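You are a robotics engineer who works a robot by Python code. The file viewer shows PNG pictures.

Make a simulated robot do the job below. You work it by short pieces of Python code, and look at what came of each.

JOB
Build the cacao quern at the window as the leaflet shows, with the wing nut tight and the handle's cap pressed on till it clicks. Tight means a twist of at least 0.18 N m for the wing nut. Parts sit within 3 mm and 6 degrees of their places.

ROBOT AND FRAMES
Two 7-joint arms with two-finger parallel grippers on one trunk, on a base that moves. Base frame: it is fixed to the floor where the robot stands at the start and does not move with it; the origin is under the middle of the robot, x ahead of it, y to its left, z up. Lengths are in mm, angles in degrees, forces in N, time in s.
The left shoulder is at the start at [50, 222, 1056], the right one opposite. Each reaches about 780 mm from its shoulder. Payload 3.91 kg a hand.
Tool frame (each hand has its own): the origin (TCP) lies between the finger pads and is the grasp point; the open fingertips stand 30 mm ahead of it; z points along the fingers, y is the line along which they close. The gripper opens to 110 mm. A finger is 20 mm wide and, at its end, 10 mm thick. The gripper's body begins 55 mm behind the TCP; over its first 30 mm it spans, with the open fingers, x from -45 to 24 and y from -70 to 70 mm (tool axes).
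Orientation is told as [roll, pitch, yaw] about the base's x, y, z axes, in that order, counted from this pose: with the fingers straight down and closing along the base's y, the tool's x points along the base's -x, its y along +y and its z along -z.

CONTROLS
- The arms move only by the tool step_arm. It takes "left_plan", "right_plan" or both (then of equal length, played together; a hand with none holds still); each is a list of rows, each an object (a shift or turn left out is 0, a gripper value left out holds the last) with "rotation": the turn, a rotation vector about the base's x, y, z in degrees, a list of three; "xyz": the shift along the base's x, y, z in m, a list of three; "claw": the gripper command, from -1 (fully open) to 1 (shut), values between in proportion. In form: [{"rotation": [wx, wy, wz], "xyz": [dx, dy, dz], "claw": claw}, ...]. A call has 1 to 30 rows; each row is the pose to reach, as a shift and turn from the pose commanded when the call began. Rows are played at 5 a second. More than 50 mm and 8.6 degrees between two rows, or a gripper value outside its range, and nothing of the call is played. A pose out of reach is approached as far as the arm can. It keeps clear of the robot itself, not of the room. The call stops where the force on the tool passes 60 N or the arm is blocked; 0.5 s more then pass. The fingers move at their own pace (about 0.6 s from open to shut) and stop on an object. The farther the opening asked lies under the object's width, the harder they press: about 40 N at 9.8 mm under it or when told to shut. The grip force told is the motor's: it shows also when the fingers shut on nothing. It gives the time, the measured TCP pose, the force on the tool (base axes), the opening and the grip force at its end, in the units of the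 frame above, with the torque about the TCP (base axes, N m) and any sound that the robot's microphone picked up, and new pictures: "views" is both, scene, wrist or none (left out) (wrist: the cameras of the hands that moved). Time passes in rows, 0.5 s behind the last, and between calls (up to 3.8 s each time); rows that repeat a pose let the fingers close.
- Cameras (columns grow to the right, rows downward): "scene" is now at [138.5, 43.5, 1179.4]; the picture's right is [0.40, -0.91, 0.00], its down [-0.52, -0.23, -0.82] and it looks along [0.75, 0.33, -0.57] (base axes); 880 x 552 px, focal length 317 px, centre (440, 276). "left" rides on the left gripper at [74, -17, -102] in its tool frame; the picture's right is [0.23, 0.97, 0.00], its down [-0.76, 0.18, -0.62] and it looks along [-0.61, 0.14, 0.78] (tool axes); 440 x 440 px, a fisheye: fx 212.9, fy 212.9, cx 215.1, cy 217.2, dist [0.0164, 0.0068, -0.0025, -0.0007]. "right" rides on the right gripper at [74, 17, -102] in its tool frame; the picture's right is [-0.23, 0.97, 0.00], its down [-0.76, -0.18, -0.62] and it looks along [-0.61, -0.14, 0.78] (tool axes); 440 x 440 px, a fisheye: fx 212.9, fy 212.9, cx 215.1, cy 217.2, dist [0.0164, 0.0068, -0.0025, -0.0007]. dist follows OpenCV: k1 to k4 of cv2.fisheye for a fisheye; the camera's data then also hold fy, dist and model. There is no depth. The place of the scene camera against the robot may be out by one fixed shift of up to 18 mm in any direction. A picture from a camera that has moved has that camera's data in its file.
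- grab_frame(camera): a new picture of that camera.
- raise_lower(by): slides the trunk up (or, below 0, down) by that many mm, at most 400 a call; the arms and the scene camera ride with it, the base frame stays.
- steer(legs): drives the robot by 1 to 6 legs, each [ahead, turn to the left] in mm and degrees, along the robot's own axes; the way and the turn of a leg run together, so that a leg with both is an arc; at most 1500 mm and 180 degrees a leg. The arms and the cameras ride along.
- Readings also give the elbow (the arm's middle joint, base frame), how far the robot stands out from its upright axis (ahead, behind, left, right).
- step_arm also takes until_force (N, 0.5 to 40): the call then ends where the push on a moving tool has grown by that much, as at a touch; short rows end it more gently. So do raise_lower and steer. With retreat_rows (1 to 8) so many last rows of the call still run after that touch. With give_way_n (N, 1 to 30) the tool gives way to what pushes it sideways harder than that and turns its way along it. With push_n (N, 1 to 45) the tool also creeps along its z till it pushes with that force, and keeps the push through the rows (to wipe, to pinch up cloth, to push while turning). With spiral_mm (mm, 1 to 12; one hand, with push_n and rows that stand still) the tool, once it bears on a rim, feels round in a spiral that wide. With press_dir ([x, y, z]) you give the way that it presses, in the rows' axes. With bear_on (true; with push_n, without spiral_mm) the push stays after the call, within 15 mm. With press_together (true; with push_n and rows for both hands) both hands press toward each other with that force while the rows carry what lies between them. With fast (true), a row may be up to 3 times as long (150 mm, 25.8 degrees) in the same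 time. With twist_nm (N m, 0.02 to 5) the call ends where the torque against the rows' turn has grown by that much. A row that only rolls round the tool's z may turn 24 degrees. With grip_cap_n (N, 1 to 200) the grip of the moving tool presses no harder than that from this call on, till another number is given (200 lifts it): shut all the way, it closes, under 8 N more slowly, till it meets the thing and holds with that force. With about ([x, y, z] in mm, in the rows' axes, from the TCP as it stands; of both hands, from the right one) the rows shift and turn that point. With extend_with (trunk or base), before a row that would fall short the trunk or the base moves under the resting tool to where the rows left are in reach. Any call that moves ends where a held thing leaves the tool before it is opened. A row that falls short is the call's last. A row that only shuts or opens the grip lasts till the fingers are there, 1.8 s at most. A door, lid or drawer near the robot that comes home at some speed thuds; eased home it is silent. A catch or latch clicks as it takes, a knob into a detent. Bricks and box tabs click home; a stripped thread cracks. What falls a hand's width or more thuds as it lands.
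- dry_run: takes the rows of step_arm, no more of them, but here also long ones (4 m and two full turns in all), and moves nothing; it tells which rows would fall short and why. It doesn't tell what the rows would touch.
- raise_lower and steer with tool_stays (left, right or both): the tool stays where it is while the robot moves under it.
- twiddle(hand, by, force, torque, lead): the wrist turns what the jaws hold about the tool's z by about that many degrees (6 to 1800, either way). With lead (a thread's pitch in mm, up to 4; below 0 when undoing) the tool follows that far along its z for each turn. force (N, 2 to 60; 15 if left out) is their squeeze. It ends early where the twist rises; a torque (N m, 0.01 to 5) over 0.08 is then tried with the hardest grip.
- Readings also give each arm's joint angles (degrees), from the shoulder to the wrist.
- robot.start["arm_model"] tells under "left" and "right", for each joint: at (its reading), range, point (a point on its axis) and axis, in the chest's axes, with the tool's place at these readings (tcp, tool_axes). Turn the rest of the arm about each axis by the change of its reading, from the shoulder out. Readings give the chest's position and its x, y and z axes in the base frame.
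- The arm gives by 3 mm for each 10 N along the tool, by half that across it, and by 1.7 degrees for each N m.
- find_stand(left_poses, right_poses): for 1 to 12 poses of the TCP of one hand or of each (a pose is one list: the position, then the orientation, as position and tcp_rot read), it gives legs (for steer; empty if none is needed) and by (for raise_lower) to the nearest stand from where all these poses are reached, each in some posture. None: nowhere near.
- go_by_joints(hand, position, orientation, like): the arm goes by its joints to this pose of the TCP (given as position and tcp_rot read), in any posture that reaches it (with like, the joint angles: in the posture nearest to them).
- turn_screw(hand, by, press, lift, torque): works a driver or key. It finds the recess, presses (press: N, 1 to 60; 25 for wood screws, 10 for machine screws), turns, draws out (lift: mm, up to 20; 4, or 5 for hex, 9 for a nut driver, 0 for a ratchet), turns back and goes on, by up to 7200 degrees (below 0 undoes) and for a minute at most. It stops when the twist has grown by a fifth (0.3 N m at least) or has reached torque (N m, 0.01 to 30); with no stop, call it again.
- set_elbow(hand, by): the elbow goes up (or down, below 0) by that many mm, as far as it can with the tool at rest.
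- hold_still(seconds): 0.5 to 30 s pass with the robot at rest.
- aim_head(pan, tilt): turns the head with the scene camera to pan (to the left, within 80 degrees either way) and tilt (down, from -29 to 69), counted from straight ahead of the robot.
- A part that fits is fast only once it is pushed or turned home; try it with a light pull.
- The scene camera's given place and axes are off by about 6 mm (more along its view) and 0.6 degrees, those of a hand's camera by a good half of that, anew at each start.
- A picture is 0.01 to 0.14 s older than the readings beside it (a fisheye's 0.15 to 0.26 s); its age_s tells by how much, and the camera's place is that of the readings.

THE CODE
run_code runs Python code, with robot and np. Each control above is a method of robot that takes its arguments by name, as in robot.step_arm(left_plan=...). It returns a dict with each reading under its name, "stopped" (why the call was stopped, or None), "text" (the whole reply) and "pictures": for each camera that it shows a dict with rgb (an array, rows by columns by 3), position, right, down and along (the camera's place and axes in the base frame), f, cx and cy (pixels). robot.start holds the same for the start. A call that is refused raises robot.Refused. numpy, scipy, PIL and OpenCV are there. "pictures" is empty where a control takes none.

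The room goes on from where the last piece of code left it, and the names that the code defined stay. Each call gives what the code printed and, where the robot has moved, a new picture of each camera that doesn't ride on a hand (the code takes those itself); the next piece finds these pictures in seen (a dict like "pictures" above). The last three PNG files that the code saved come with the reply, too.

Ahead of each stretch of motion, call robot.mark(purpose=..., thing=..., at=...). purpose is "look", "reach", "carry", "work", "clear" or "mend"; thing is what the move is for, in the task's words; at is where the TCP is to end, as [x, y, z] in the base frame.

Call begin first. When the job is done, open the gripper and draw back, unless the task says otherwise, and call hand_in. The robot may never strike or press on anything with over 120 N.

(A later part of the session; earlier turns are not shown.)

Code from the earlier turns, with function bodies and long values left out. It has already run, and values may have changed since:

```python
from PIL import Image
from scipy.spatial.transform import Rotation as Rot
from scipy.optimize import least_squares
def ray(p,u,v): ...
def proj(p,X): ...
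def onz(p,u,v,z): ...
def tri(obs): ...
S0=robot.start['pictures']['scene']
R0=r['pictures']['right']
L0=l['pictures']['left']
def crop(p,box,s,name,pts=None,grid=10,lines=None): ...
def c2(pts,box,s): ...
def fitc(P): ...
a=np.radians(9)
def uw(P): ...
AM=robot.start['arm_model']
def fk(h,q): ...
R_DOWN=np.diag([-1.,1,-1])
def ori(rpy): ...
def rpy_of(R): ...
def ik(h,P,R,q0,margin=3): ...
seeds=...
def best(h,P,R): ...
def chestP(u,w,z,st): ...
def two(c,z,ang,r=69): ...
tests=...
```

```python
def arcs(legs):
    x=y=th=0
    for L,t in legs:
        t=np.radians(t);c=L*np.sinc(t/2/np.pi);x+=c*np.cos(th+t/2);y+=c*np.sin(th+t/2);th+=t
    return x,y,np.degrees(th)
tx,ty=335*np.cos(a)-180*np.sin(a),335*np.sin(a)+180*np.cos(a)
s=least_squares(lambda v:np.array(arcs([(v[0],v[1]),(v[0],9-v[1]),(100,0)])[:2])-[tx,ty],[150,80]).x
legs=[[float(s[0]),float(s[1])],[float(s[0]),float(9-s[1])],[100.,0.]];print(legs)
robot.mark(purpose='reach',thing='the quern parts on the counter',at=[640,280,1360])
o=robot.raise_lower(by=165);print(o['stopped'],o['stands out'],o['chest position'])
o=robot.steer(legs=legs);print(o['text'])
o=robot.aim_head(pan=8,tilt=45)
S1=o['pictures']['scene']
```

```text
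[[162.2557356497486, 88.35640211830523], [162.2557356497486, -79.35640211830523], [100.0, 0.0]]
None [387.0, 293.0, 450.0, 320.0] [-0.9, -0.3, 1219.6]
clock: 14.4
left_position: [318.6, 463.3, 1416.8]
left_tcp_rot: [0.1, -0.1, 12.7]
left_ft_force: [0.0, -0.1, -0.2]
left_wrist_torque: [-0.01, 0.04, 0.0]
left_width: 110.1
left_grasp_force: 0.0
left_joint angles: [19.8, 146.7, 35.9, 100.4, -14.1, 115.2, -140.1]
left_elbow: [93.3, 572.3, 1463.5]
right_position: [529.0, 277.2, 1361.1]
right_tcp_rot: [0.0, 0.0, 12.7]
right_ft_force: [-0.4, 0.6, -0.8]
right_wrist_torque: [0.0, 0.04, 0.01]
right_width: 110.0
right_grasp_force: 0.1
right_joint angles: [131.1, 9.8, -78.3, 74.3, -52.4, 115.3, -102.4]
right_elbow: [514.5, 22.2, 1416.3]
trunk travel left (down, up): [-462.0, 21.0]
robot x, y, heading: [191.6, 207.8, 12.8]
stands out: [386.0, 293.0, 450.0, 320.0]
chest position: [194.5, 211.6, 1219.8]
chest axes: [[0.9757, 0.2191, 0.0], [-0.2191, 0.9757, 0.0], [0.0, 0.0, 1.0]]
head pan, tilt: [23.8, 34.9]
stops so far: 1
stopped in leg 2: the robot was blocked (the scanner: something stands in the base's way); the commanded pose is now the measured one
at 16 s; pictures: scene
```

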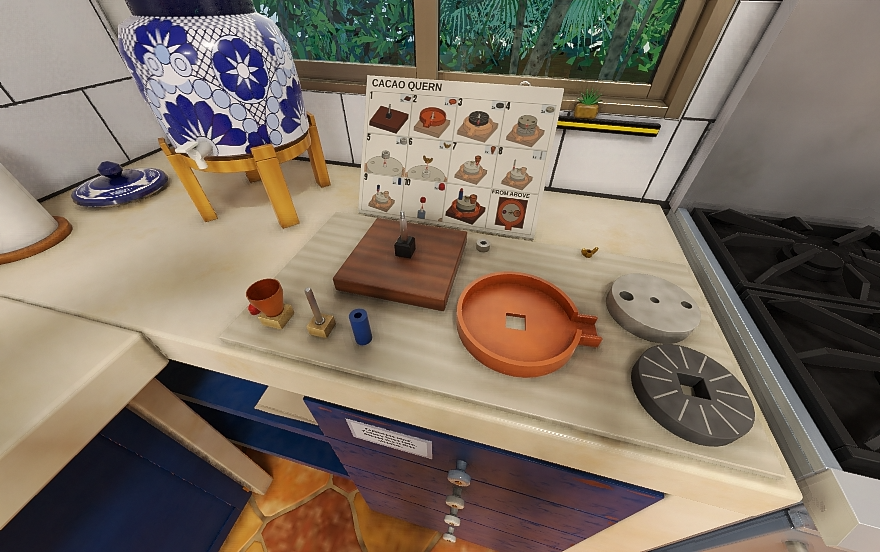

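```python
print(o['text']);print({k:v for k,v in S1.items() if k!='rgb'})
def avg(cam,n=6):
    ps=[robot.grab_frame(camera=cam)['pictures'][cam] for i in range(n)]
    p=dict(ps[-1]);p['rgb']=np.mean([x['rgb'].astype(float) for x in ps],0).round().astype(np.uint8)
    p['position']=np.mean([x['position'] for x in ps],0)
    return p
S1=avg('scene');print({k:v for k,v in S1.items() if k!='rgb'})
crop(S1,(350,70,575,245),7,'a.png',grid=0)
crop(S1,(220,195,500,370),6,'b.png')
crop(S1,(445,230,775,460),5,'c.png')
```

```text
clock: 15.5
left_position: [318.6, 463.3, 1416.8]
left_tcp_rot: [0.1, -0.1, 12.7]
left_ft_force: [0.4, 0.5, 0.3]
left_wrist_torque: [0.01, -0.01, 0.03]
left_width: 110.1
left_grasp_force: 0.1
left_joint angles: [19.8, 146.7, 35.9, 100.4, -14.1, 115.2, -140.1]
left_elbow: [93.3, 572.3, 1463.5]
right_position: [529.0, 277.2, 1361.1]
right_tcp_rot: [0.0, 0.0, 12.6]
right_ft_force: [0.3, -0.5, -0.1]
right_wrist_torque: [-0.02, 0.01, -0.01]
right_width: 110.0
right_grasp_force: 0.0
right_joint angles: [131.1, 9.8, -78.3, 74.3, -52.4, 115.3, -102.4]
right_elbow: [514.5, 22.2, 1416.3]
trunk travel left (down, up): [-462.0, 21.0]
robot x, y, heading: [191.5, 207.8, 12.8]
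stands out: [386.0, 293.0, 450.0, 320.0]
chest position: [194.5, 211.6, 1219.8]
chest axes: [[0.9757, 0.2191, 0.0], [-0.2191, 0.9757, 0.0], [0.0, 0.0, 1.0]]
head pan, tilt: [11.1, 43.1]
stops so far: 1
cut short: leg 1
{'position': array([ 325.5,  260.6, 1328.8]), 'right': array([ 0.4035, -0.915 ,  0.    ]), 'down': array([-0.6247, -0.2755, -0.7306]), 'along': array([ 0.6685,  0.2948, -0.6828]), 'f': 316.7, 'cx': 440.0, 'cy': 276.0, 'age_s': 0.052}
{'position': array([ 325.5,  260.6, 1328.8]), 'right': array([ 0.4035, -0.915 ,  0.    ]), 'down': array([-0.6247, -0.2755, -0.7306]), 'along': array([ 0.6685,  0.2948, -0.6828]), 'f': 316.7, 'cx': 440.0, 'cy': 276.0, 'age_s': 0.052}
at 16 s; pictures: a.png, b.png, c.png
```

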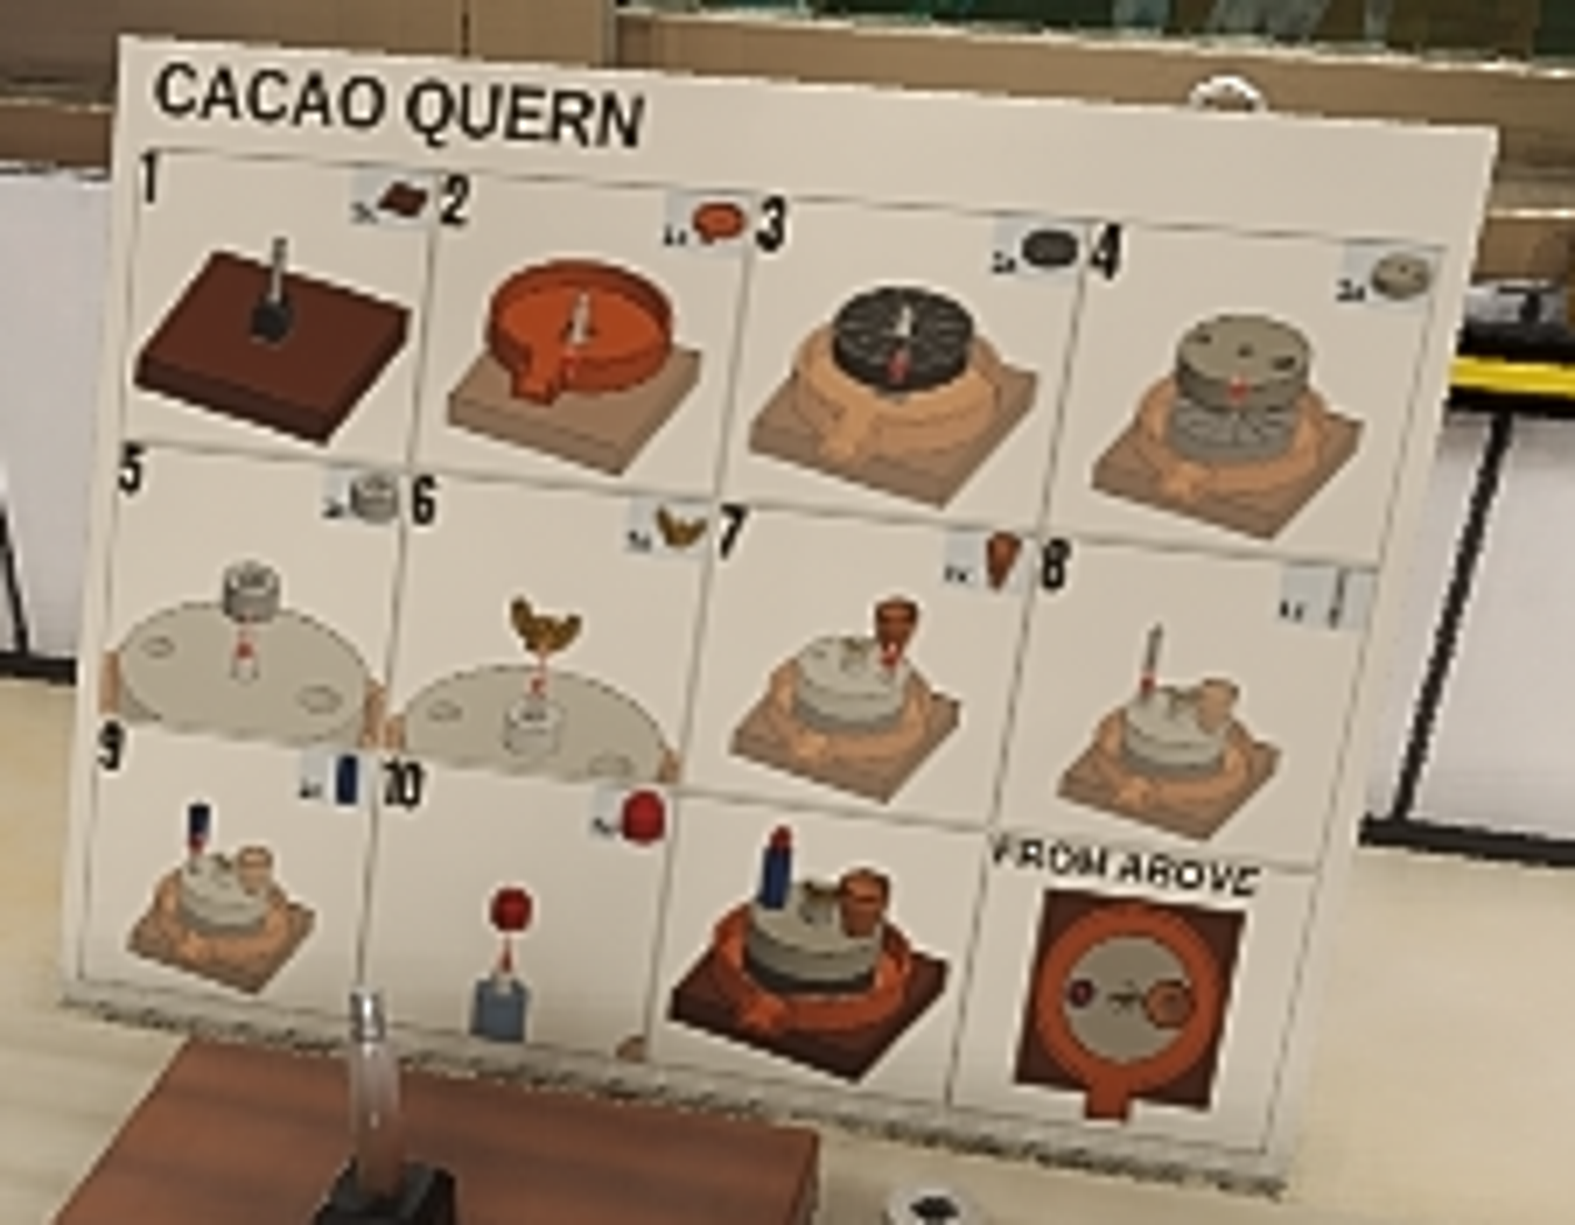

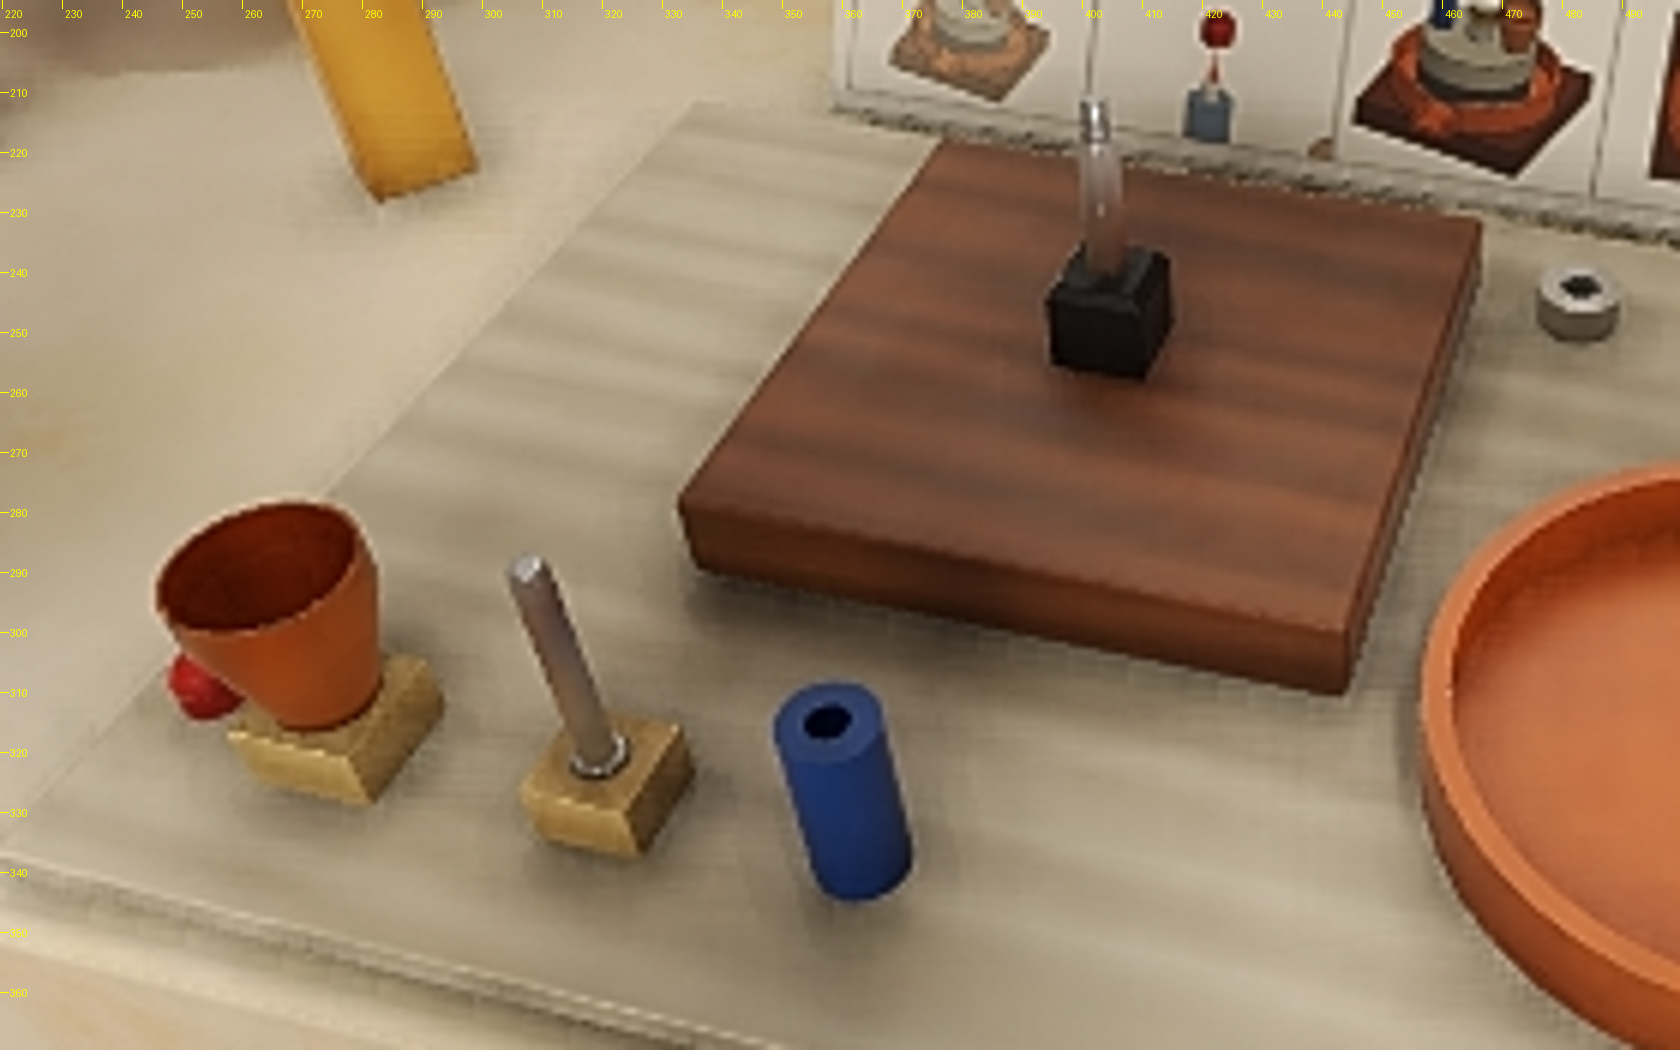

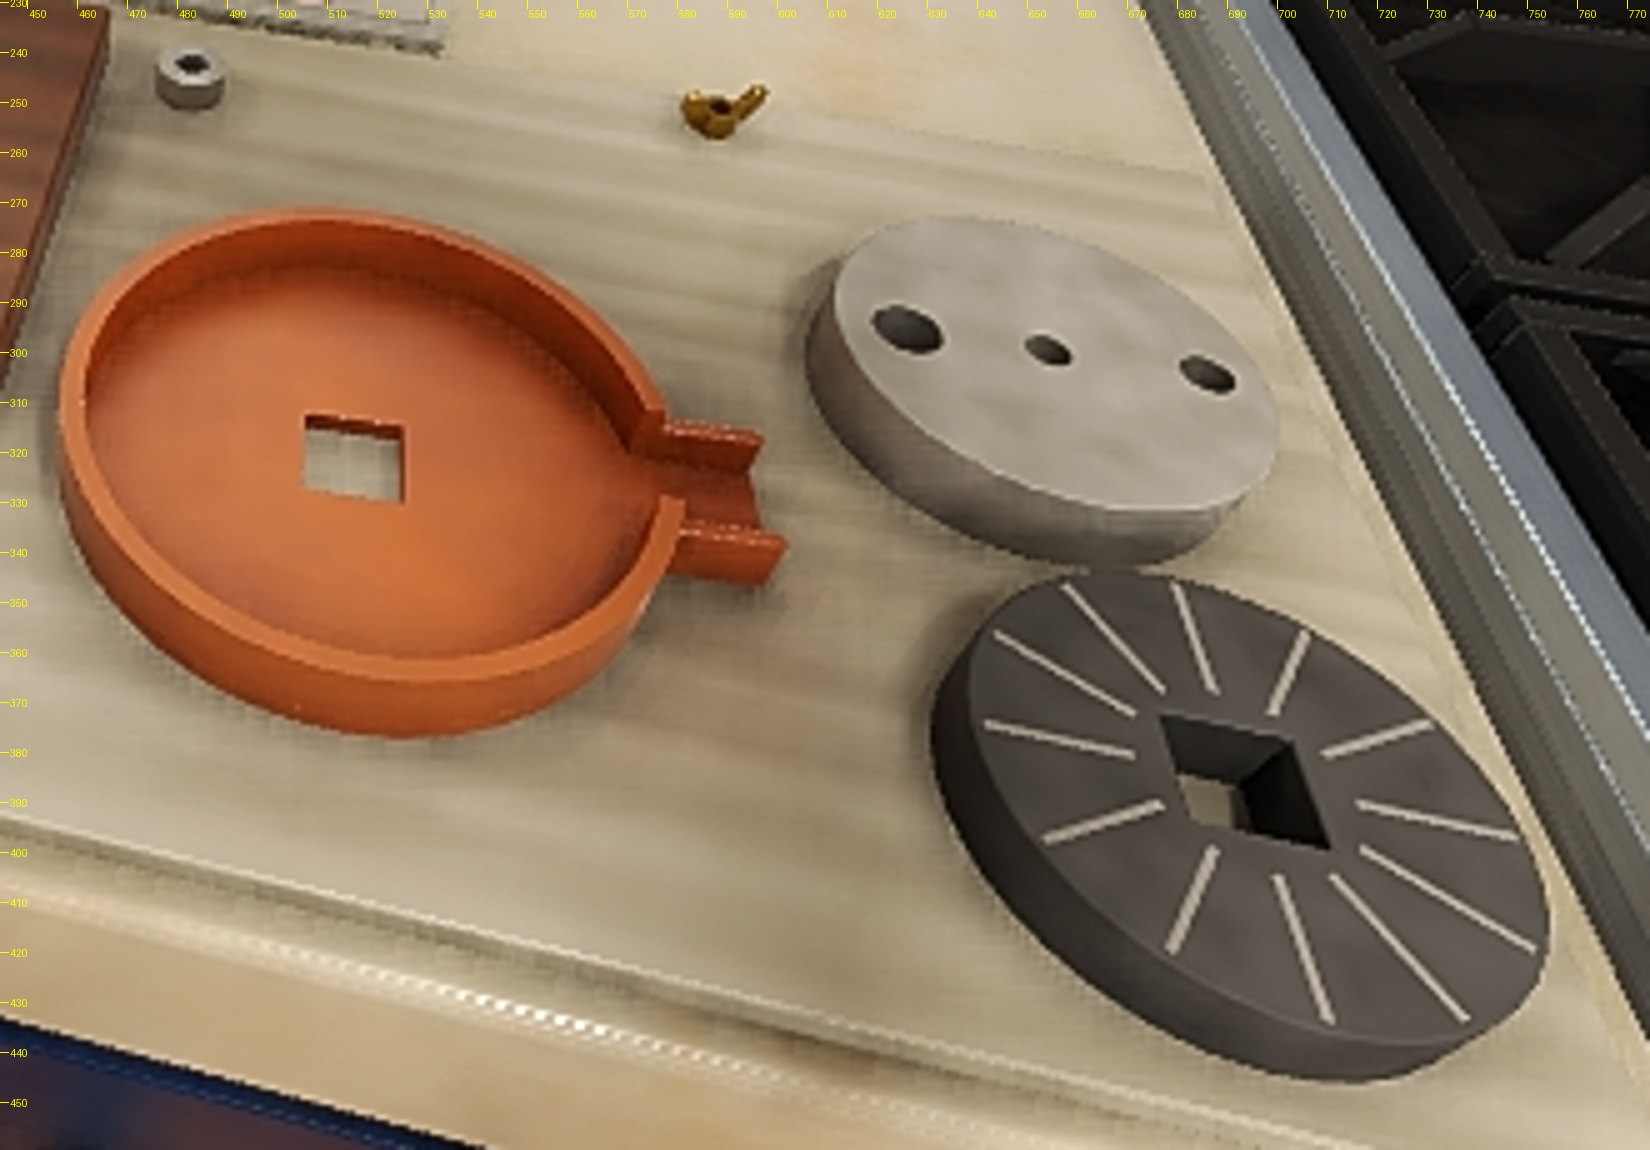

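```python
R1=avg('right');L1=avg('left');o1=o
crop(R1,(140,100,440,330),6,'a.png');crop(L1,(20,100,400,330),5,'b.png')
```

```text
at 16 s; pictures: a.png, b.png
```

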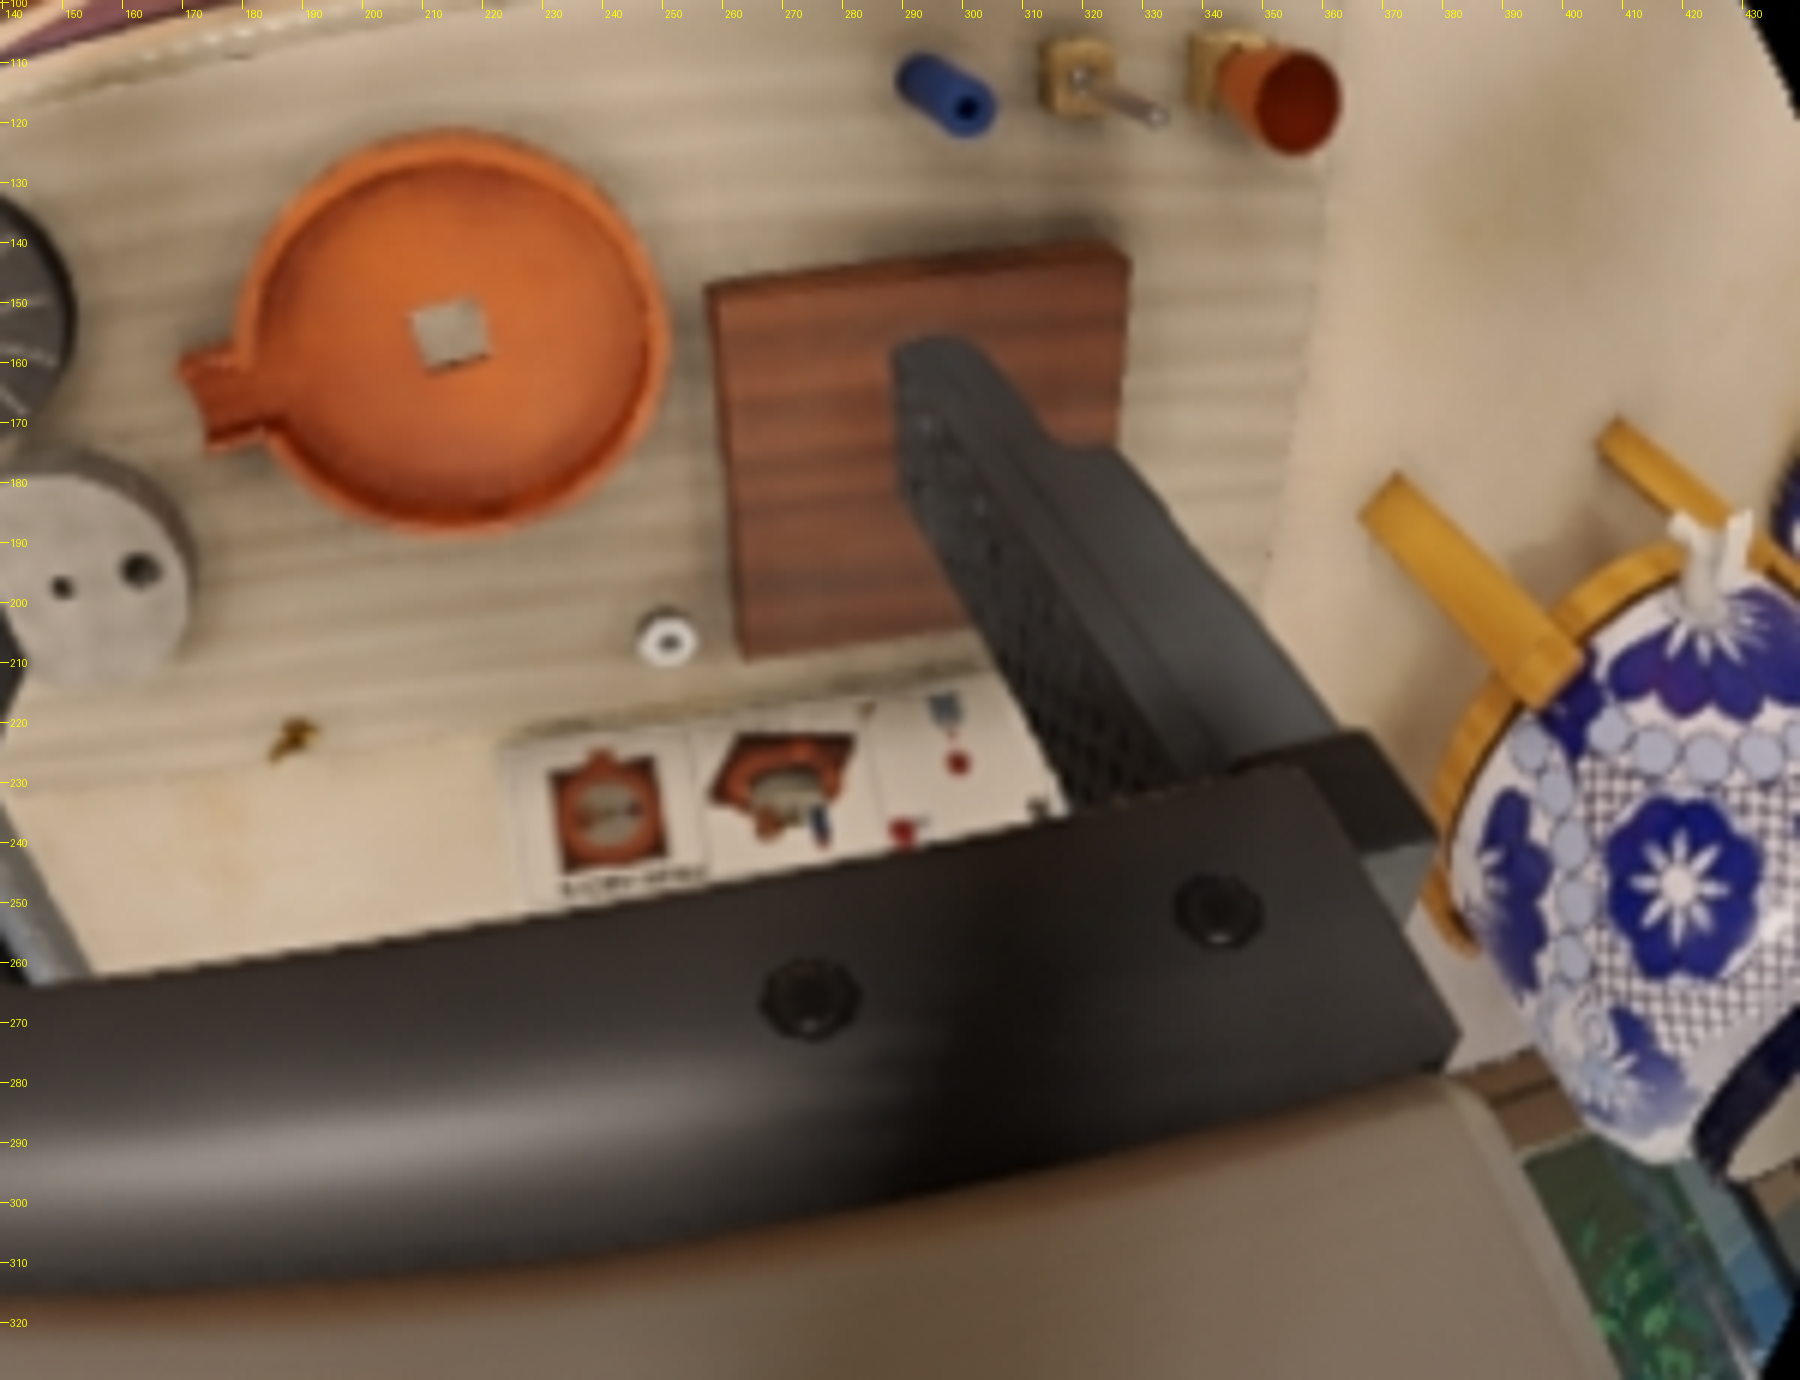

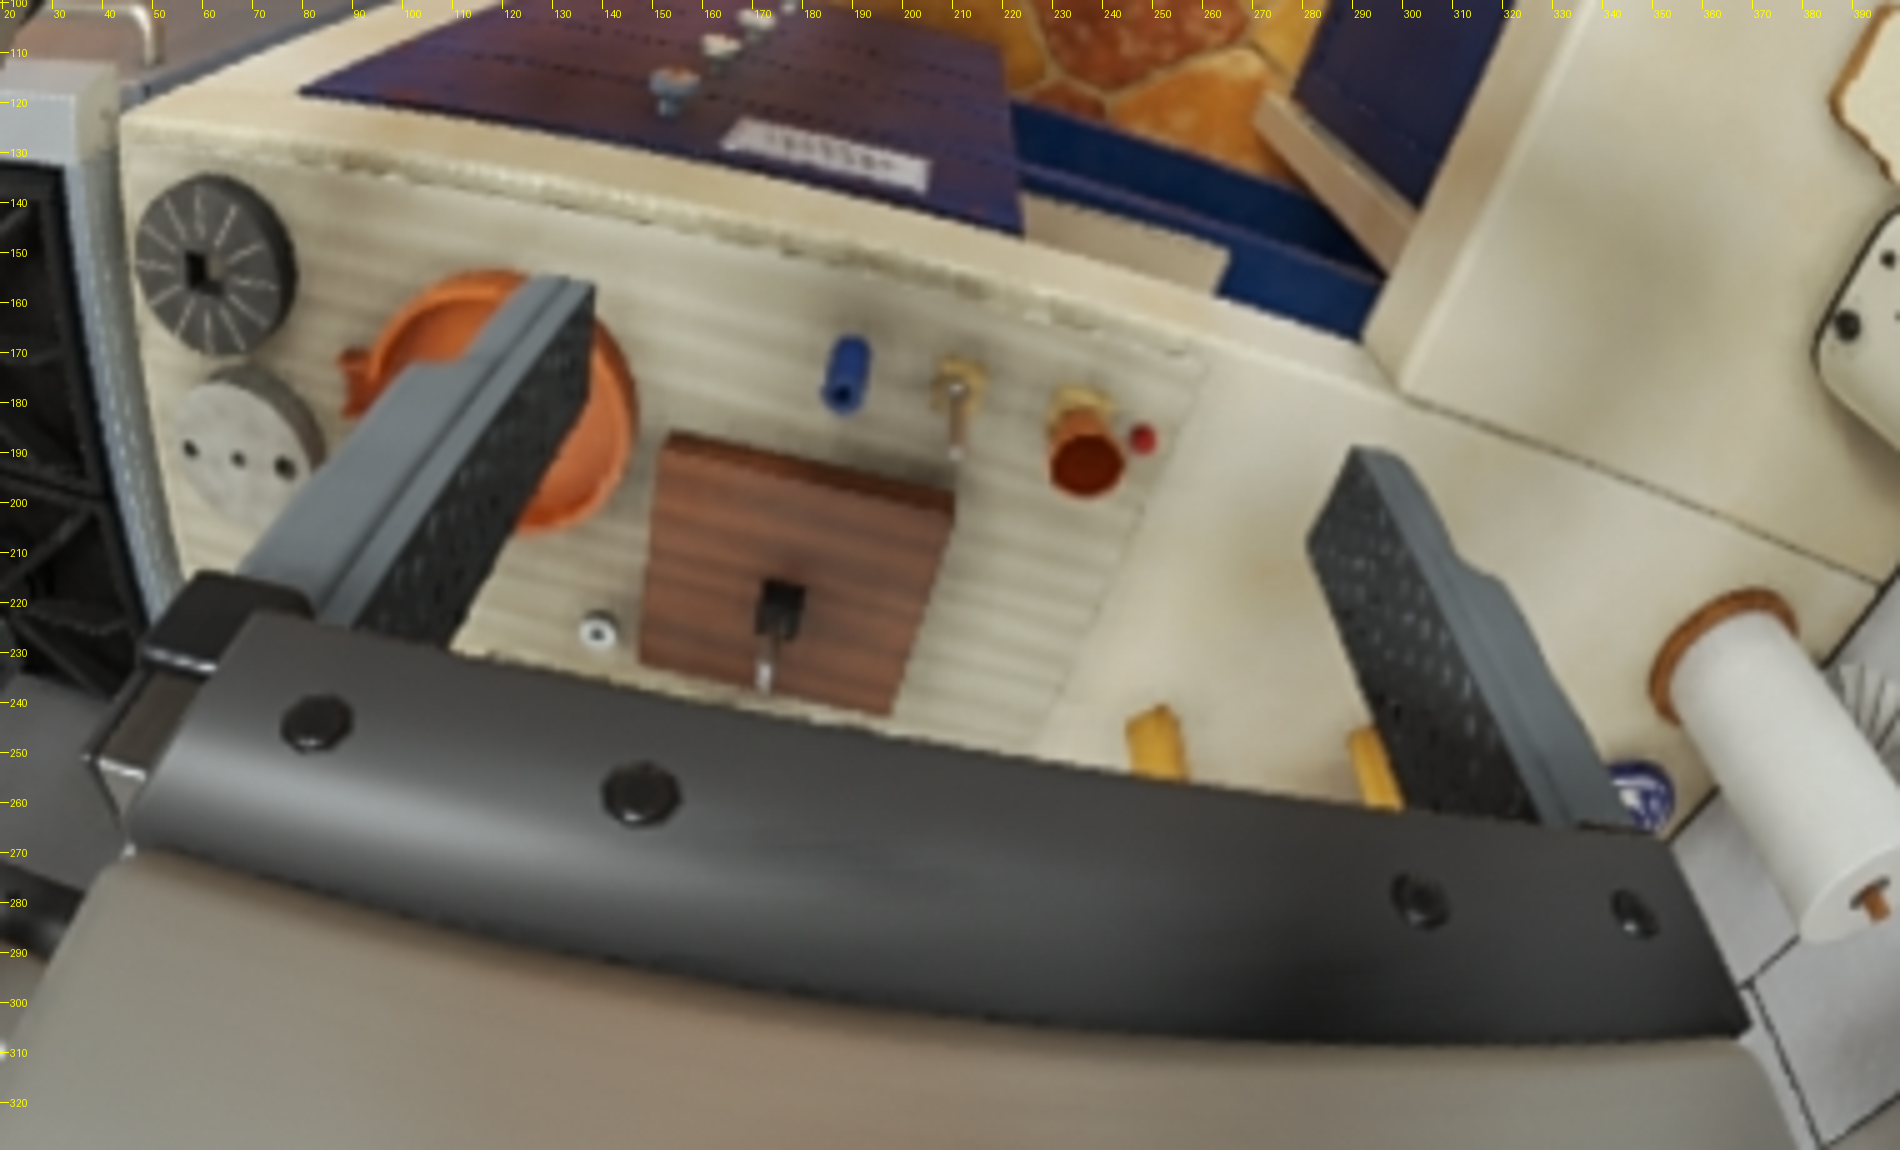

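```python
V={'S0':(S0,'scene'),'S1':(S1,'scene'),'R0':(R0,'right'),'R1':(R1,'right'),'L1':(L1,'left')}
CR={'S0b':('S0',(190,120),7),'S0c':('S0',(410,150),7),'R0':('R0',(190,130),6),'S1b':('S1',(220,195),6),'S1c':('S1',(445,230),5),'R1':('R1',(140,100),6),'L1':('L1',(20,100),5),'S0':('S0',(0,0),1),'S1':('S1',(0,0),1)}
OBS=[]
def add(name,**kw):
    for c,pt in kw.items():
        v,b,s=CR[c];OBS.append((name,v,c2([pt],b,s)[0]))
add('bFLt',S0b=(738,465),R0=(1458,396),S1b=(678,502),R1=(1130,260),L1=(953,515))
add('bFRt',S0b=(1350,523),R0=(1170,515),S1b=(1345,632),R1=(712,295),L1=(663,452))
add('bBRt',S0b=(1568,333),S1b=(1482,220),R1=(745,661),L1=(640,660))
add('bBLt',S1b=(942,140),L1=(890,716))
add('bFLb',S0b=(760,550),R0=(1425,370),S1b=(697,570),R1=(1108,240),L1=(953,492))
add('bFRb',S0b=(1360,615),R0=(1148,488),S1b=(1345,695),R1=(705,285),L1=(670,433))
add('blue',S0b=(826,503),R0=(1405,336),S1b=(828,722),R1=(967,108),L1=(843,394))
add('pintop',S0b=(553,350),S1b=(527,570),R1=(1157,117),L1=(956,452))
add('pincollar',S0b=(626,604),S1b=(600,752),R1=(1082,80),L1=(957,385))
add('post',S0b=(1147,100),S1b=(1095,103),L1=(765,685))
add('spacer',S0c=(122,184),S1c=(192,64),R1=(668,643),L1=(597,633))
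add('gC',S0c=(1015,327),S1c=(1048,350),R1=(62,588),L1=(238,459))
add('gBig',S0c=(858,314),S1c=(908,329),R1=(140,570),L1=(286,466))
add('gSm',S0c=(1188,340),S1c=(1208,374),L1=(190,449))
add('tBL',S0c=(170,406),S1c=(305,414),R1=(494,350));add('tBR',S0c=(281,413),S1c=(405,426),R1=(425,375))
add('tFR',S0c=(268,459),S1c=(404,503),R1=(408,312));add('tFL',S0c=(153,452),S1c=(302,488),R1=(477,295))
add('kBL',S0c=(1035,540),S1c=(1158,713));add('kBR',S0c=(1170,545),S1c=(1295,738));add('kFR',S0c=(1187,608),S1c=(1332,851));add('kFL',S0c=(1035,597),S1c=(1190,822))
add('nut',S0c=(733,221),S1c=(721,107),R1=(296,738))
add('hop',S0b=(317,403),S1b=(262,567),R1=(1297,103),L1=(1087,465))
add('red',S0b=(262,595),S1b=(203,685),L1=(1142,439))
add('drTR',S0=(556,328),R0=(318,338),S1=(666,493),L1=(298,92))
add('knob',S0=(393,345),R0=(806,26),S1=(458,477),L1=(674,80))
add('leafTL',S0=(339,57),S1=(366.8,74.7));add('leafTR',S0=(489.5,59),S1=(563.5,88))
CAL={c:np.zeros(6) for c in('scene','left','right')}
def corr(p,x):
    B=np.array([p['right'],p['down'],p['along']]).T
    U,_,Wt=np.linalg.svd(B);B=U@Wt
    B2=B@Rot.from_rotvec(np.radians(x[3:6])).as_matrix();q=dict(p)
    q['position']=np.array(p['position'])+B@x[:3];q['right'],q['down'],q['along']=B2.T;return q
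PT={};EXTRA=[]
def cv(v): return corr(V[v][0],CAL[V[v][1]])
def ba(show=True):
    names=sorted({n for n,_,_ in OBS});cams=['scene','left','right'];vs=list(V)
    x0=[CAL[c] for c in cams]+[np.zeros(6) for v in vs]
    for n in names:
        x0.append(PT[n] if n in PT else tri([(cv(v),*uv) for m,v,uv in OBS if m==n])[0])
    x0=np.concatenate(x0);k=18+6*len(vs)
    byv={v:([names.index(n) for n,w,_ in OBS if w==v],np.array([uv for n,w,uv in OBS if w==v])) for v in vs}
    def f(x):
        P=x[k:].reshape(-1,3);res=[]
        for i,v in enumerate(vs):
            if not byv[v][0]: continue
            j=cams.index(V[v][1]);p=corr(V[v][0],x[6*j:6*j+6]+x[18+6*i:24+6*i])
            res.append(((proj(p,P[byv[v][0]])-byv[v][1])/0.4).ravel())
        res.append(x[:18]/np.array([9,9,10,.5,.5,.5]+[2,2,3,.3,.3,.3]*2))
        res.append(x[18:k]/np.tile([.5,.5,.5,.07,.07,.07],len(vs)))
        D=dict(zip(names,P));C={c:x[6*j:6*j+6] for j,c in enumerate(cams)}
        for e in EXTRA: res.append(np.atleast_1d(e(D,C)))
        return np.concatenate(res)
    s=least_squares(f,x0,loss='soft_l1',f_scale=2,x_scale='jac');x=s.x
    for j,c in enumerate(cams): CAL[c]=x[6*j:6*j+6]
    cov=np.linalg.inv(s.jac.T@s.jac);sd=np.sqrt(np.diag(cov))
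    for i,n in enumerate(names): PT[n]=x[k+3*i:k+3*i+3]
    print({c:CAL[c].round(2) for c in cams},'rms',np.sqrt(np.mean(s.fun**2)).round(2))
    for i,n in enumerate(names):
        if show is True or n in show: print(n,PT[n].round(1),sd[k+3*i:k+3*i+3].round(1),uw(PT[n]),max(np.abs(proj(cv(v),PT[n])[0]-uv).max() for m,v,uv in OBS if m==n).round(1))
ba()
def tool2w(o,h,X): return np.array(o[h+'_position'])+np.atleast_2d(X)@ori(o[h+'_tcp_rot']).T
F=[[x,y,z] for x in(-10,10) for y in(-55,55,-65,65) for z in(30,)]
crop(R1,(80,130,360,260),6,'a.png',pts=proj(R1,tool2w(o1,'right',F)));crop(L1,(80,130,360,260),6,'b.png',pts=proj(L1,tool2w(o1,'left',F)))
```

```text
{'scene': array([ 3.56,  8.09,  6.76,  0.2 , -0.18, -0.68]), 'left': array([-0.23, -1.01, -3.04,  0.02,  0.02, -0.19]), 'right': array([ 1.59,  1.21, -0.2 , -0.01,  0.1 ,  0.11])} rms 0.68
bBLt [805.9 622.5 943.5] [5.4 4.  4.5] [893. 489. 944.] 0.2
bBRt [840.6 427.8 943.7] [3.7 2.8 2.9] [897. 291. 944.] 0.7
bFLb [613.  587.5 916.4] [3.  2.6 3. ] [697. 484. 916.] 0.6
bFLt [613.4 587.8 942.8] [3.  2.6 2.9] [698. 485. 943.] 0.3
bFRb [648.6 393.6 916.6] [2.9 2.4 2.7] [702. 287. 917.] 0.8
bFRt [645.6 392.4 944.2] [2.9 2.4 2.7] [699. 287. 944.] 1.2
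blue [547.6 484.6 968. ] [2.6 2.3 2.7] [617. 393. 968.] 0.4
drTR [561.4  20.4 807.7] [3.  2.7 2.9] [558. -68. 808.] 1.0
gBig [782.5 124.7 942.1] [3.2 2.7 2.8] [792.   1. 942.] 0.2
gC [792.7  82.4 941.4] [3.2 2.8 2.9] [796. -43. 941.] 0.3
gSm [801.6  36.5 942.1] [3.4 2.8 2.9] [797. -89. 942.] 0.2
hop [522.  632.7 980.9] [2.7 2.5 3. ] [615. 543. 981.] 0.2
kBL [662.2  58.9 936.8] [2.9 2.6 2.7] [663. -45. 937.] 0.2
kBR [665.2  29.  940.7] [3.  2.7 2.8] [662. -75. 941.] 0.5
kFL [629.8  54.7 937.7] [2.9 2.6 2.7] [631. -45. 938.] 0.3
kFR [635.5  23.3 938.8] [2.9 2.6 2.7] [631. -76. 939.] 0.4
knob [484.  290.4 722.3] [3.  2.6 3.1] [523. 211. 722.] 0.8
leafTL [1007.5  743.8 1166.2] [7.3 5.7 3.1] [1111.  577. 1166.] 0.1
leafTR [1081.6  328.4 1165.3] [6.1 3.  3. ] [1120.  155. 1165.] 0.1
nut [908.3 189.2 923.1] [4.  2.9 3.1] [927.  45. 923.] 0.3
pincollar [534.9 552.5 934.1] [2.8 2.4 2.9] [615. 462. 934.] 1.6
pintop [ 535.5  553.2 1001.4] [2.6 2.3 2.8] [ 615.  463. 1001.] 0.3
post [ 728.6  508.5 1031.8] [3.3 2.6 2.7] [ 799.  388. 1032.] 0.4
red [516.1 678.  921.5] [3.  2.9 3.3] [616. 589. 921.] 0.4
spacer [840.7 390.4 927.5] [3.6 2.7 2.9] [891. 254. 928.] 0.2
tBL [682.1 297.4 920.9] [3.  2.5 2.7] [720. 187. 921.] 0.6
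tBR [692.4 266.5 920.1] [3.  2.5 2.7] [726. 155. 920.] 0.3
tFL [654.9 290.  918.6] [2.9 2.5 2.7] [692. 184. 919.] 0.3
tFR [662.3 259.  919.1] [2.9 2.5 2.7] [695. 152. 919.] 0.5
at 16 s; pictures: a.png, b.png
```

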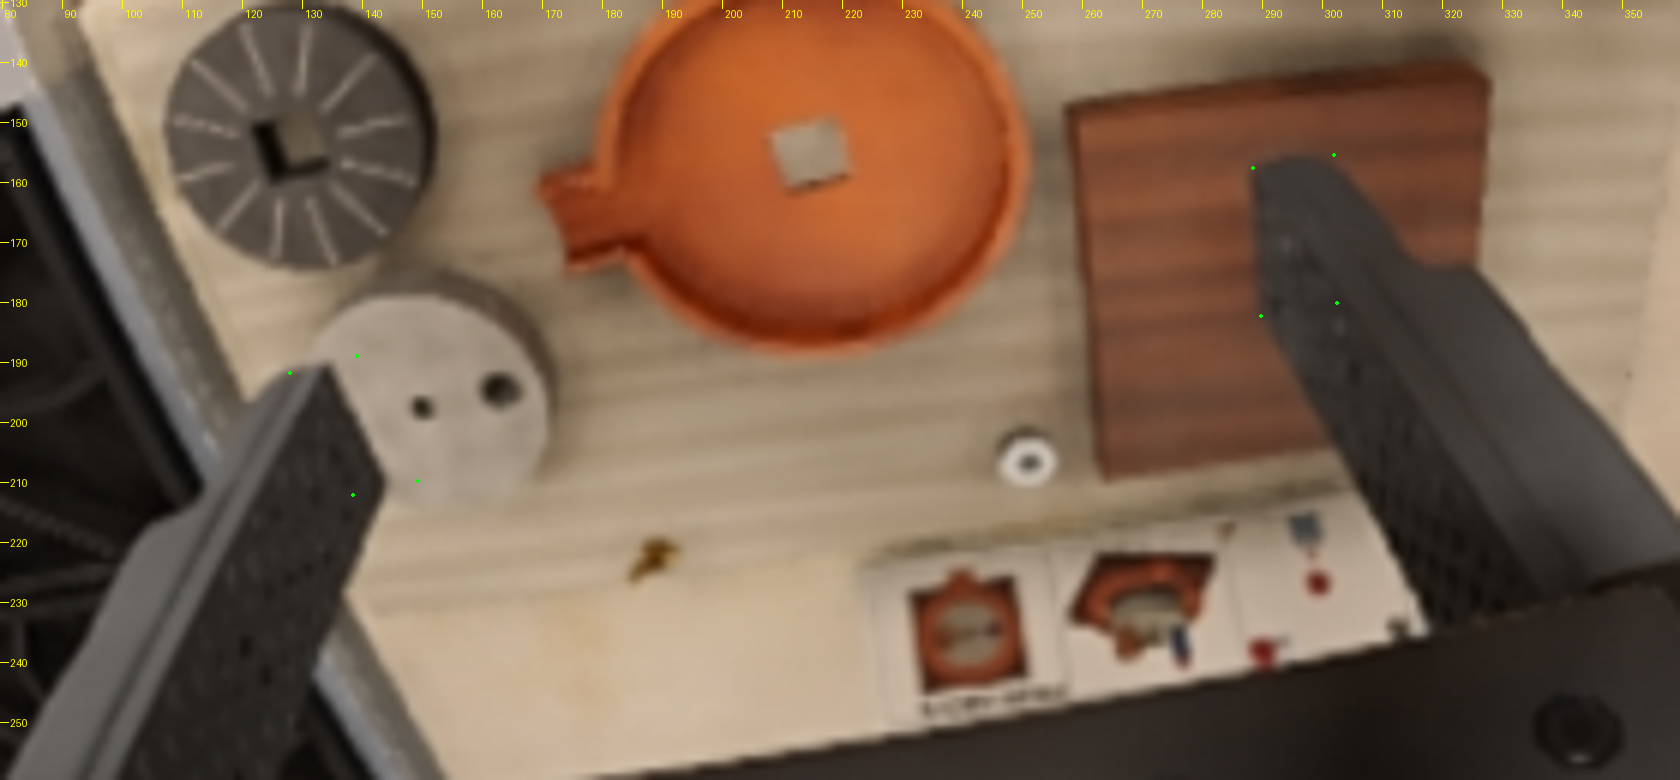

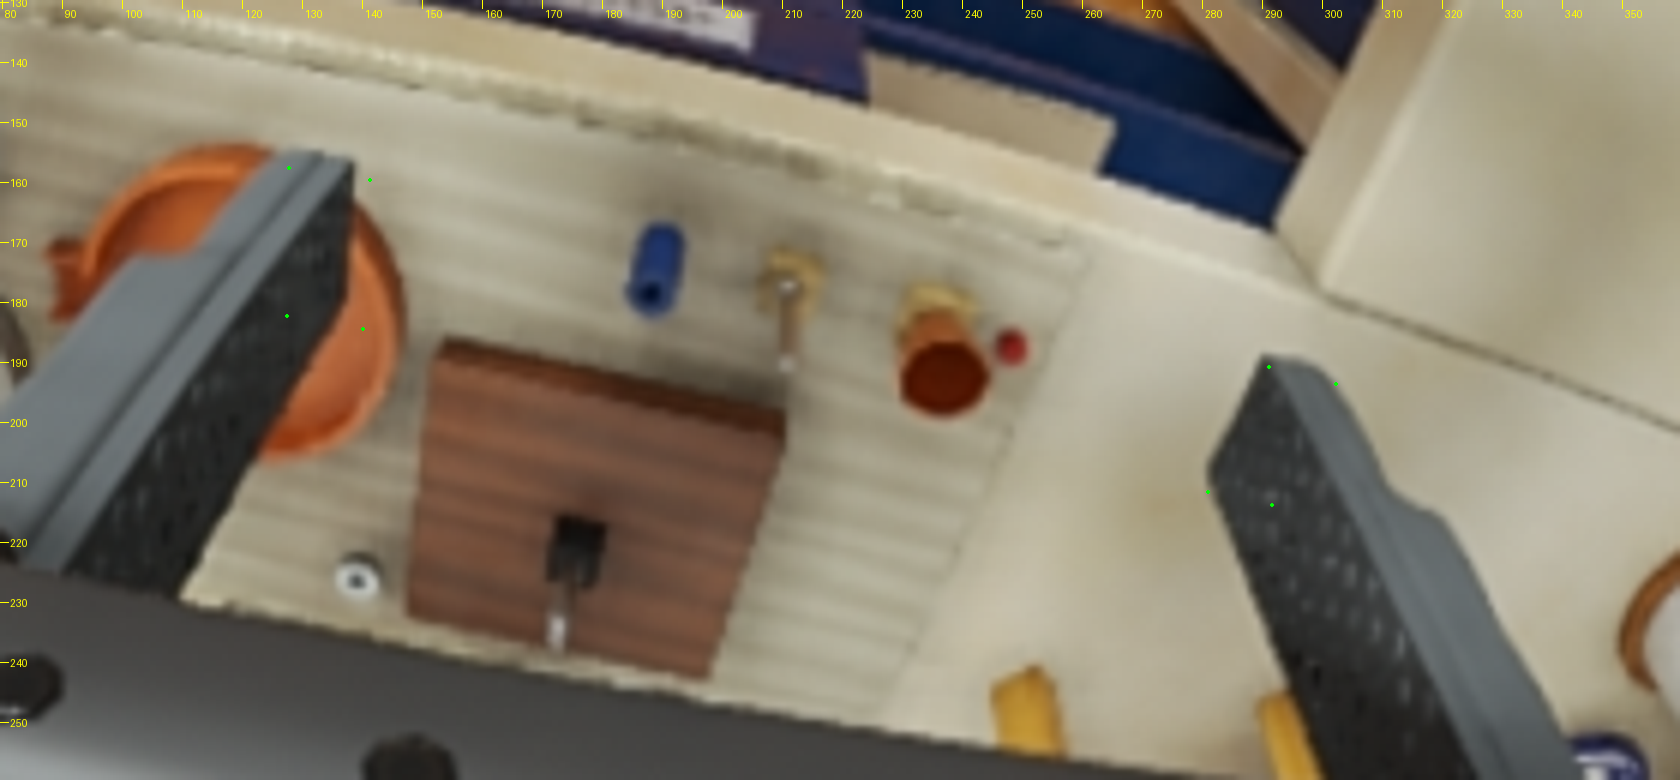

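```python
def toolcam(p,o,h):
    R=ori(o[h+'_tcp_rot']);q=dict(p);q['position']=R.T@(np.array(p['position'])-o[h+'_position'])
    for k in('right','down','along'): q[k]=R.T@np.array(p[k])
    return q
TC={'left':toolcam(L1,o1,'left'),'right':toolcam(R1,o1,'right')}
print({h:[np.round(TC[h][k],3) for k in('position','right','down','along')] for h in TC})
FO={'right':([[10,55,30],[-10,55,30],[10,-55,30],[-10,-55,30]],c2([(1254,166),(1256,312),(331,364),(386,485)],(80,130),6)),
    'left':([[10,-55,30],[-10,-55,30],[10,55,30],[-10,55,30]],c2([(355,161),(347,305),(1263,356),(1207,470)],(80,130),6))}
EXTRA[:]=[lambda D,C:np.concatenate([((proj(corr(TC[h],C[h]),FO[h][0])-FO[h][1])/0.8).ravel() for h in FO])]
CR['R1k']=('R1',(80,130),6)
add('kBR',R1k=(270,183));add('kFR',R1k=(249,123));add('kBL',R1k=(331,170))
EXTRA.append(lambda D,C:np.array([D[k][2]-D['kBL'][2] for k in('kBR','kFR','kFL')]+[D[k][2]-D['tBL'][2] for k in('tBR','tFR','tFL')]+[D[k][2]-D['bFLt'][2] for k in('bFRt','bBRt','bBLt')])/0.2)
ba()
for h in FO: print((proj(corr(TC[h],CAL[h]),FO[h][0])-FO[h][1]).round(1))
def fitcirc(sets,x0):
    def f(x):
        r=[]
        for c,pts in sets:
            v,b,s=CR[c];p=cv(v)
            r+=[np.hypot(*(onz(p,u,w,x[2])[:2]-x[:2]))-x[3] for u,w in c2(pts,b,s)]
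        return r
    s=least_squares(f,x0);return s.x.round(1),np.std(s.fun).round(2)
print('black',fitcirc([('S0c',[(825,545),(870,620),(1000,685),(1180,712),(1350,690),(1408,620),(1330,535),(1100,460),(880,480)]),('S1c',[(968,680),(1000,790),(1100,920),(1250,1015),(1400,1045),(1520,1005),(1550,910),(1500,780),(1400,675),(1250,592),(1100,571),(1000,605)]),('R1k',[(165,130),(200,220),(300,270),(400,222)])],[650,40,939,62]))
print('grey',fitcirc([('S0c',[(779,315),(850,378),(1000,410),(1150,414),(1252,360),(1150,285),(950,253),(830,268)]),('S1c',[(835,295),(870,380),(1000,475),(1150,510),(1250,485),(1279,420),(1230,325),(1100,243),(950,216),(870,238)])],[790,80,942,62]))
print('tray out',fitcirc([('S0c',[(0,483),(200,503),(400,482),(540,420),(555,345),(400,265),(220,242),(0,268)]),('S1c',[(59,400),(100,530),(200,618),(400,680),(550,660),(660,575),(660,405),(550,280),(400,215),(300,206),(150,250)]),('R1',[(240,330),(300,190),(450,128),(620,205),(668,340),(600,480),(450,537),(310,480)])],[670,280,945,93]))
print('tray in',fitcirc([('S1c',[(85,400),(120,515),(200,592),(400,659),(550,635),(650,540),(640,410),(550,298),(400,230),(300,220),(150,272)]),('R1',[(260,330),(450,160),(650,340),(450,522)])],[670,280,945,86]))
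```

```text
{'left': [array([  74.144,  -18.03 , -101.161]), array([0.226, 0.974, 0.001]), array([-0.762,  0.178, -0.622]), array([-0.606,  0.14 ,  0.783])], 'right': [array([  72.996,   18.161, -102.2  ]), array([-0.228,  0.974, -0.   ]), array([-0.762, -0.178, -0.622]), array([-0.606, -0.141,  0.783])]}
{'scene': array([ 3.54,  8.45, 10.81,  0.12, -0.32, -0.59]), 'left': array([ 1.2 ,  2.53,  2.11,  0.27,  0.02, -0.14]), 'right': array([ 1.15, -0.82,  3.97, -0.03,  0.31,  0.22])} rms 0.75
bBLt [806.8 624.4 940.3] [2.9 2.1 2. ] [895. 490. 940.] 0.2
bBRt [841.8 429.9 940.3] [2.8 1.7 2. ] [899. 293. 940.] 0.6
bFLb [614.2 589.5 913.7] [2.2 1.8 2.3] [699. 486. 914.] 0.6
bFLt [614.5 589.5 940.3] [1.9 1.7 2. ] [699. 486. 940.] 0.3
bFRb [650.1 395.7 913.3] [2.1 1.5 2. ] [704. 289. 913.] 1.0
bFRt [647.6 394.7 940.3] [2.  1.4 2. ] [701. 289. 940.] 1.4
blue [549.1 486.5 965.1] [1.7 1.4 1.9] [618. 395. 965.] 0.5
drTR [562.9  22.8 804. ] [2.  1.7 2.4] [559. -66. 804.] 1.3
gBig [783.9 127.  938.1] [2.4 1.7 2.1] [794.   3. 938.] 0.2
gC [794.1  84.7 937.4] [2.4 1.8 2.1] [798. -41. 937.] 0.3
gSm [803.3  38.8 937.8] [2.7 1.9 2.2] [799. -87. 938.] 0.4
hop [523.4 634.5 978.3] [1.8 1.7 2.2] [616. 545. 978.] 0.2
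kBL [662.7  61.7 934.6] [1.9 1.6 1.8] [664. -43. 935.] 0.5
kBR [668.7  30.3 934.7] [1.9 1.7 1.8] [665. -75. 935.] 0.8
kFL [631.   57.1 934.6] [1.8 1.6 1.8] [632. -42. 935.] 0.4
kFR [637.4  25.5 934.6] [1.8 1.6 1.8] [634. -75. 935.] 0.6
knob [485.1 292.6 719.3] [2.1 1.7 2.6] [525. 213. 719.] 0.9
leafTL [1009.5  746.  1162.5] [6.9 5.2 2.3] [1114.  579. 1163.] 0.1
leafTR [1083.8  330.5 1160.7] [5.7 2.1 2.1] [1122.  157. 1161.] 0.2
nut [909.8 191.5 918.8] [3.3 1.8 2.4] [929.  47. 919.] 0.5
pincollar [536.2 554.4 931.4] [1.9 1.6 2.2] [616. 464. 931.] 1.3
pintop [537.  555.  998.6] [1.7 1.5 2. ] [617. 464. 999.] 0.7
post [ 730.3  510.5 1028.4] [2.5 1.8 2. ] [ 801.  390. 1028.] 0.5
red [517.3 679.8 919.1] [2.1 2.2 2.6] [617. 591. 919.] 0.7
spacer [842.1 392.6 923.8] [2.9 1.8 2.3] [893. 256. 924.] 0.2
tBL [684.7 299.8 916.2] [2.  1.5 1.8] [723. 189. 916.] 0.9
tBR [694.2 268.7 916.2] [2.  1.5 1.8] [728. 157. 916.] 0.4
tFL [655.5 291.9 916.2] [1.9 1.5 1.8] [693. 186. 916.] 0.4
tFR [663.3 261.1 916.2] [1.9 1.5 1.8] [696. 154. 916.] 0.6
[[-1.1 -0.6]
 [-0.   0.5]
 [-0.3 -0.7]
 [ 1.2  0.3]]
[[ 0.2 -0.3]
 [ 0.3  0.9]
 [ 0.4 -0.8]
 [-0.6  1.4]]
black (array([649. ,  43.9, 935.3,  64.8]), np.float64(1.36))
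grey (array([793.6,  85.1, 937.4,  64.7]), np.float64(1.19))
tray out (array([671.3, 281.6, 939.6,  94.8]), np.float64(1.4))
tray in (array([673.5, 281.2, 938.3,  87.4]), np.float64(1.12))
at 16 s; pictures: none, as the robot has not moved
```

```python
Image.fromarray(np.hstack([L1['rgb'],R1['rgb']])).resize((1760,880),Image.LANCZOS).save('a.png')
def P6(P,rpy): return [float(x) for x in list(P)+list(rpy)]
e=np.array([-np.sin(a),np.cos(a),0]);post=np.array([730.3,510.5,0])
for z in(1000,1090):
    print(robot.find_stand(left_poses=[P6(post+e*74+[0,0,z],[0,0,-81])],right_poses=[P6(post-e*74+[0,0,z],[0,0,99])])['text'])
print(robot.find_stand(left_poses=[P6([910,191,945],[0,0,0])])['text'])
print(robot.find_stand(right_poses=[P6([910,191,945],[0,0,0])])['text'])
```

```text
legs: None
by: None
legs: None
by: None
legs: [[0.0, -90.0], [225.0, 0.0], [0.0, 30.0]]
by: -100.0
legs: [[0.0, -90.0], [150.0, 0.0], [0.0, 150.0]]
by: -100.0
at 16 s; pictures: scene, a.png
```

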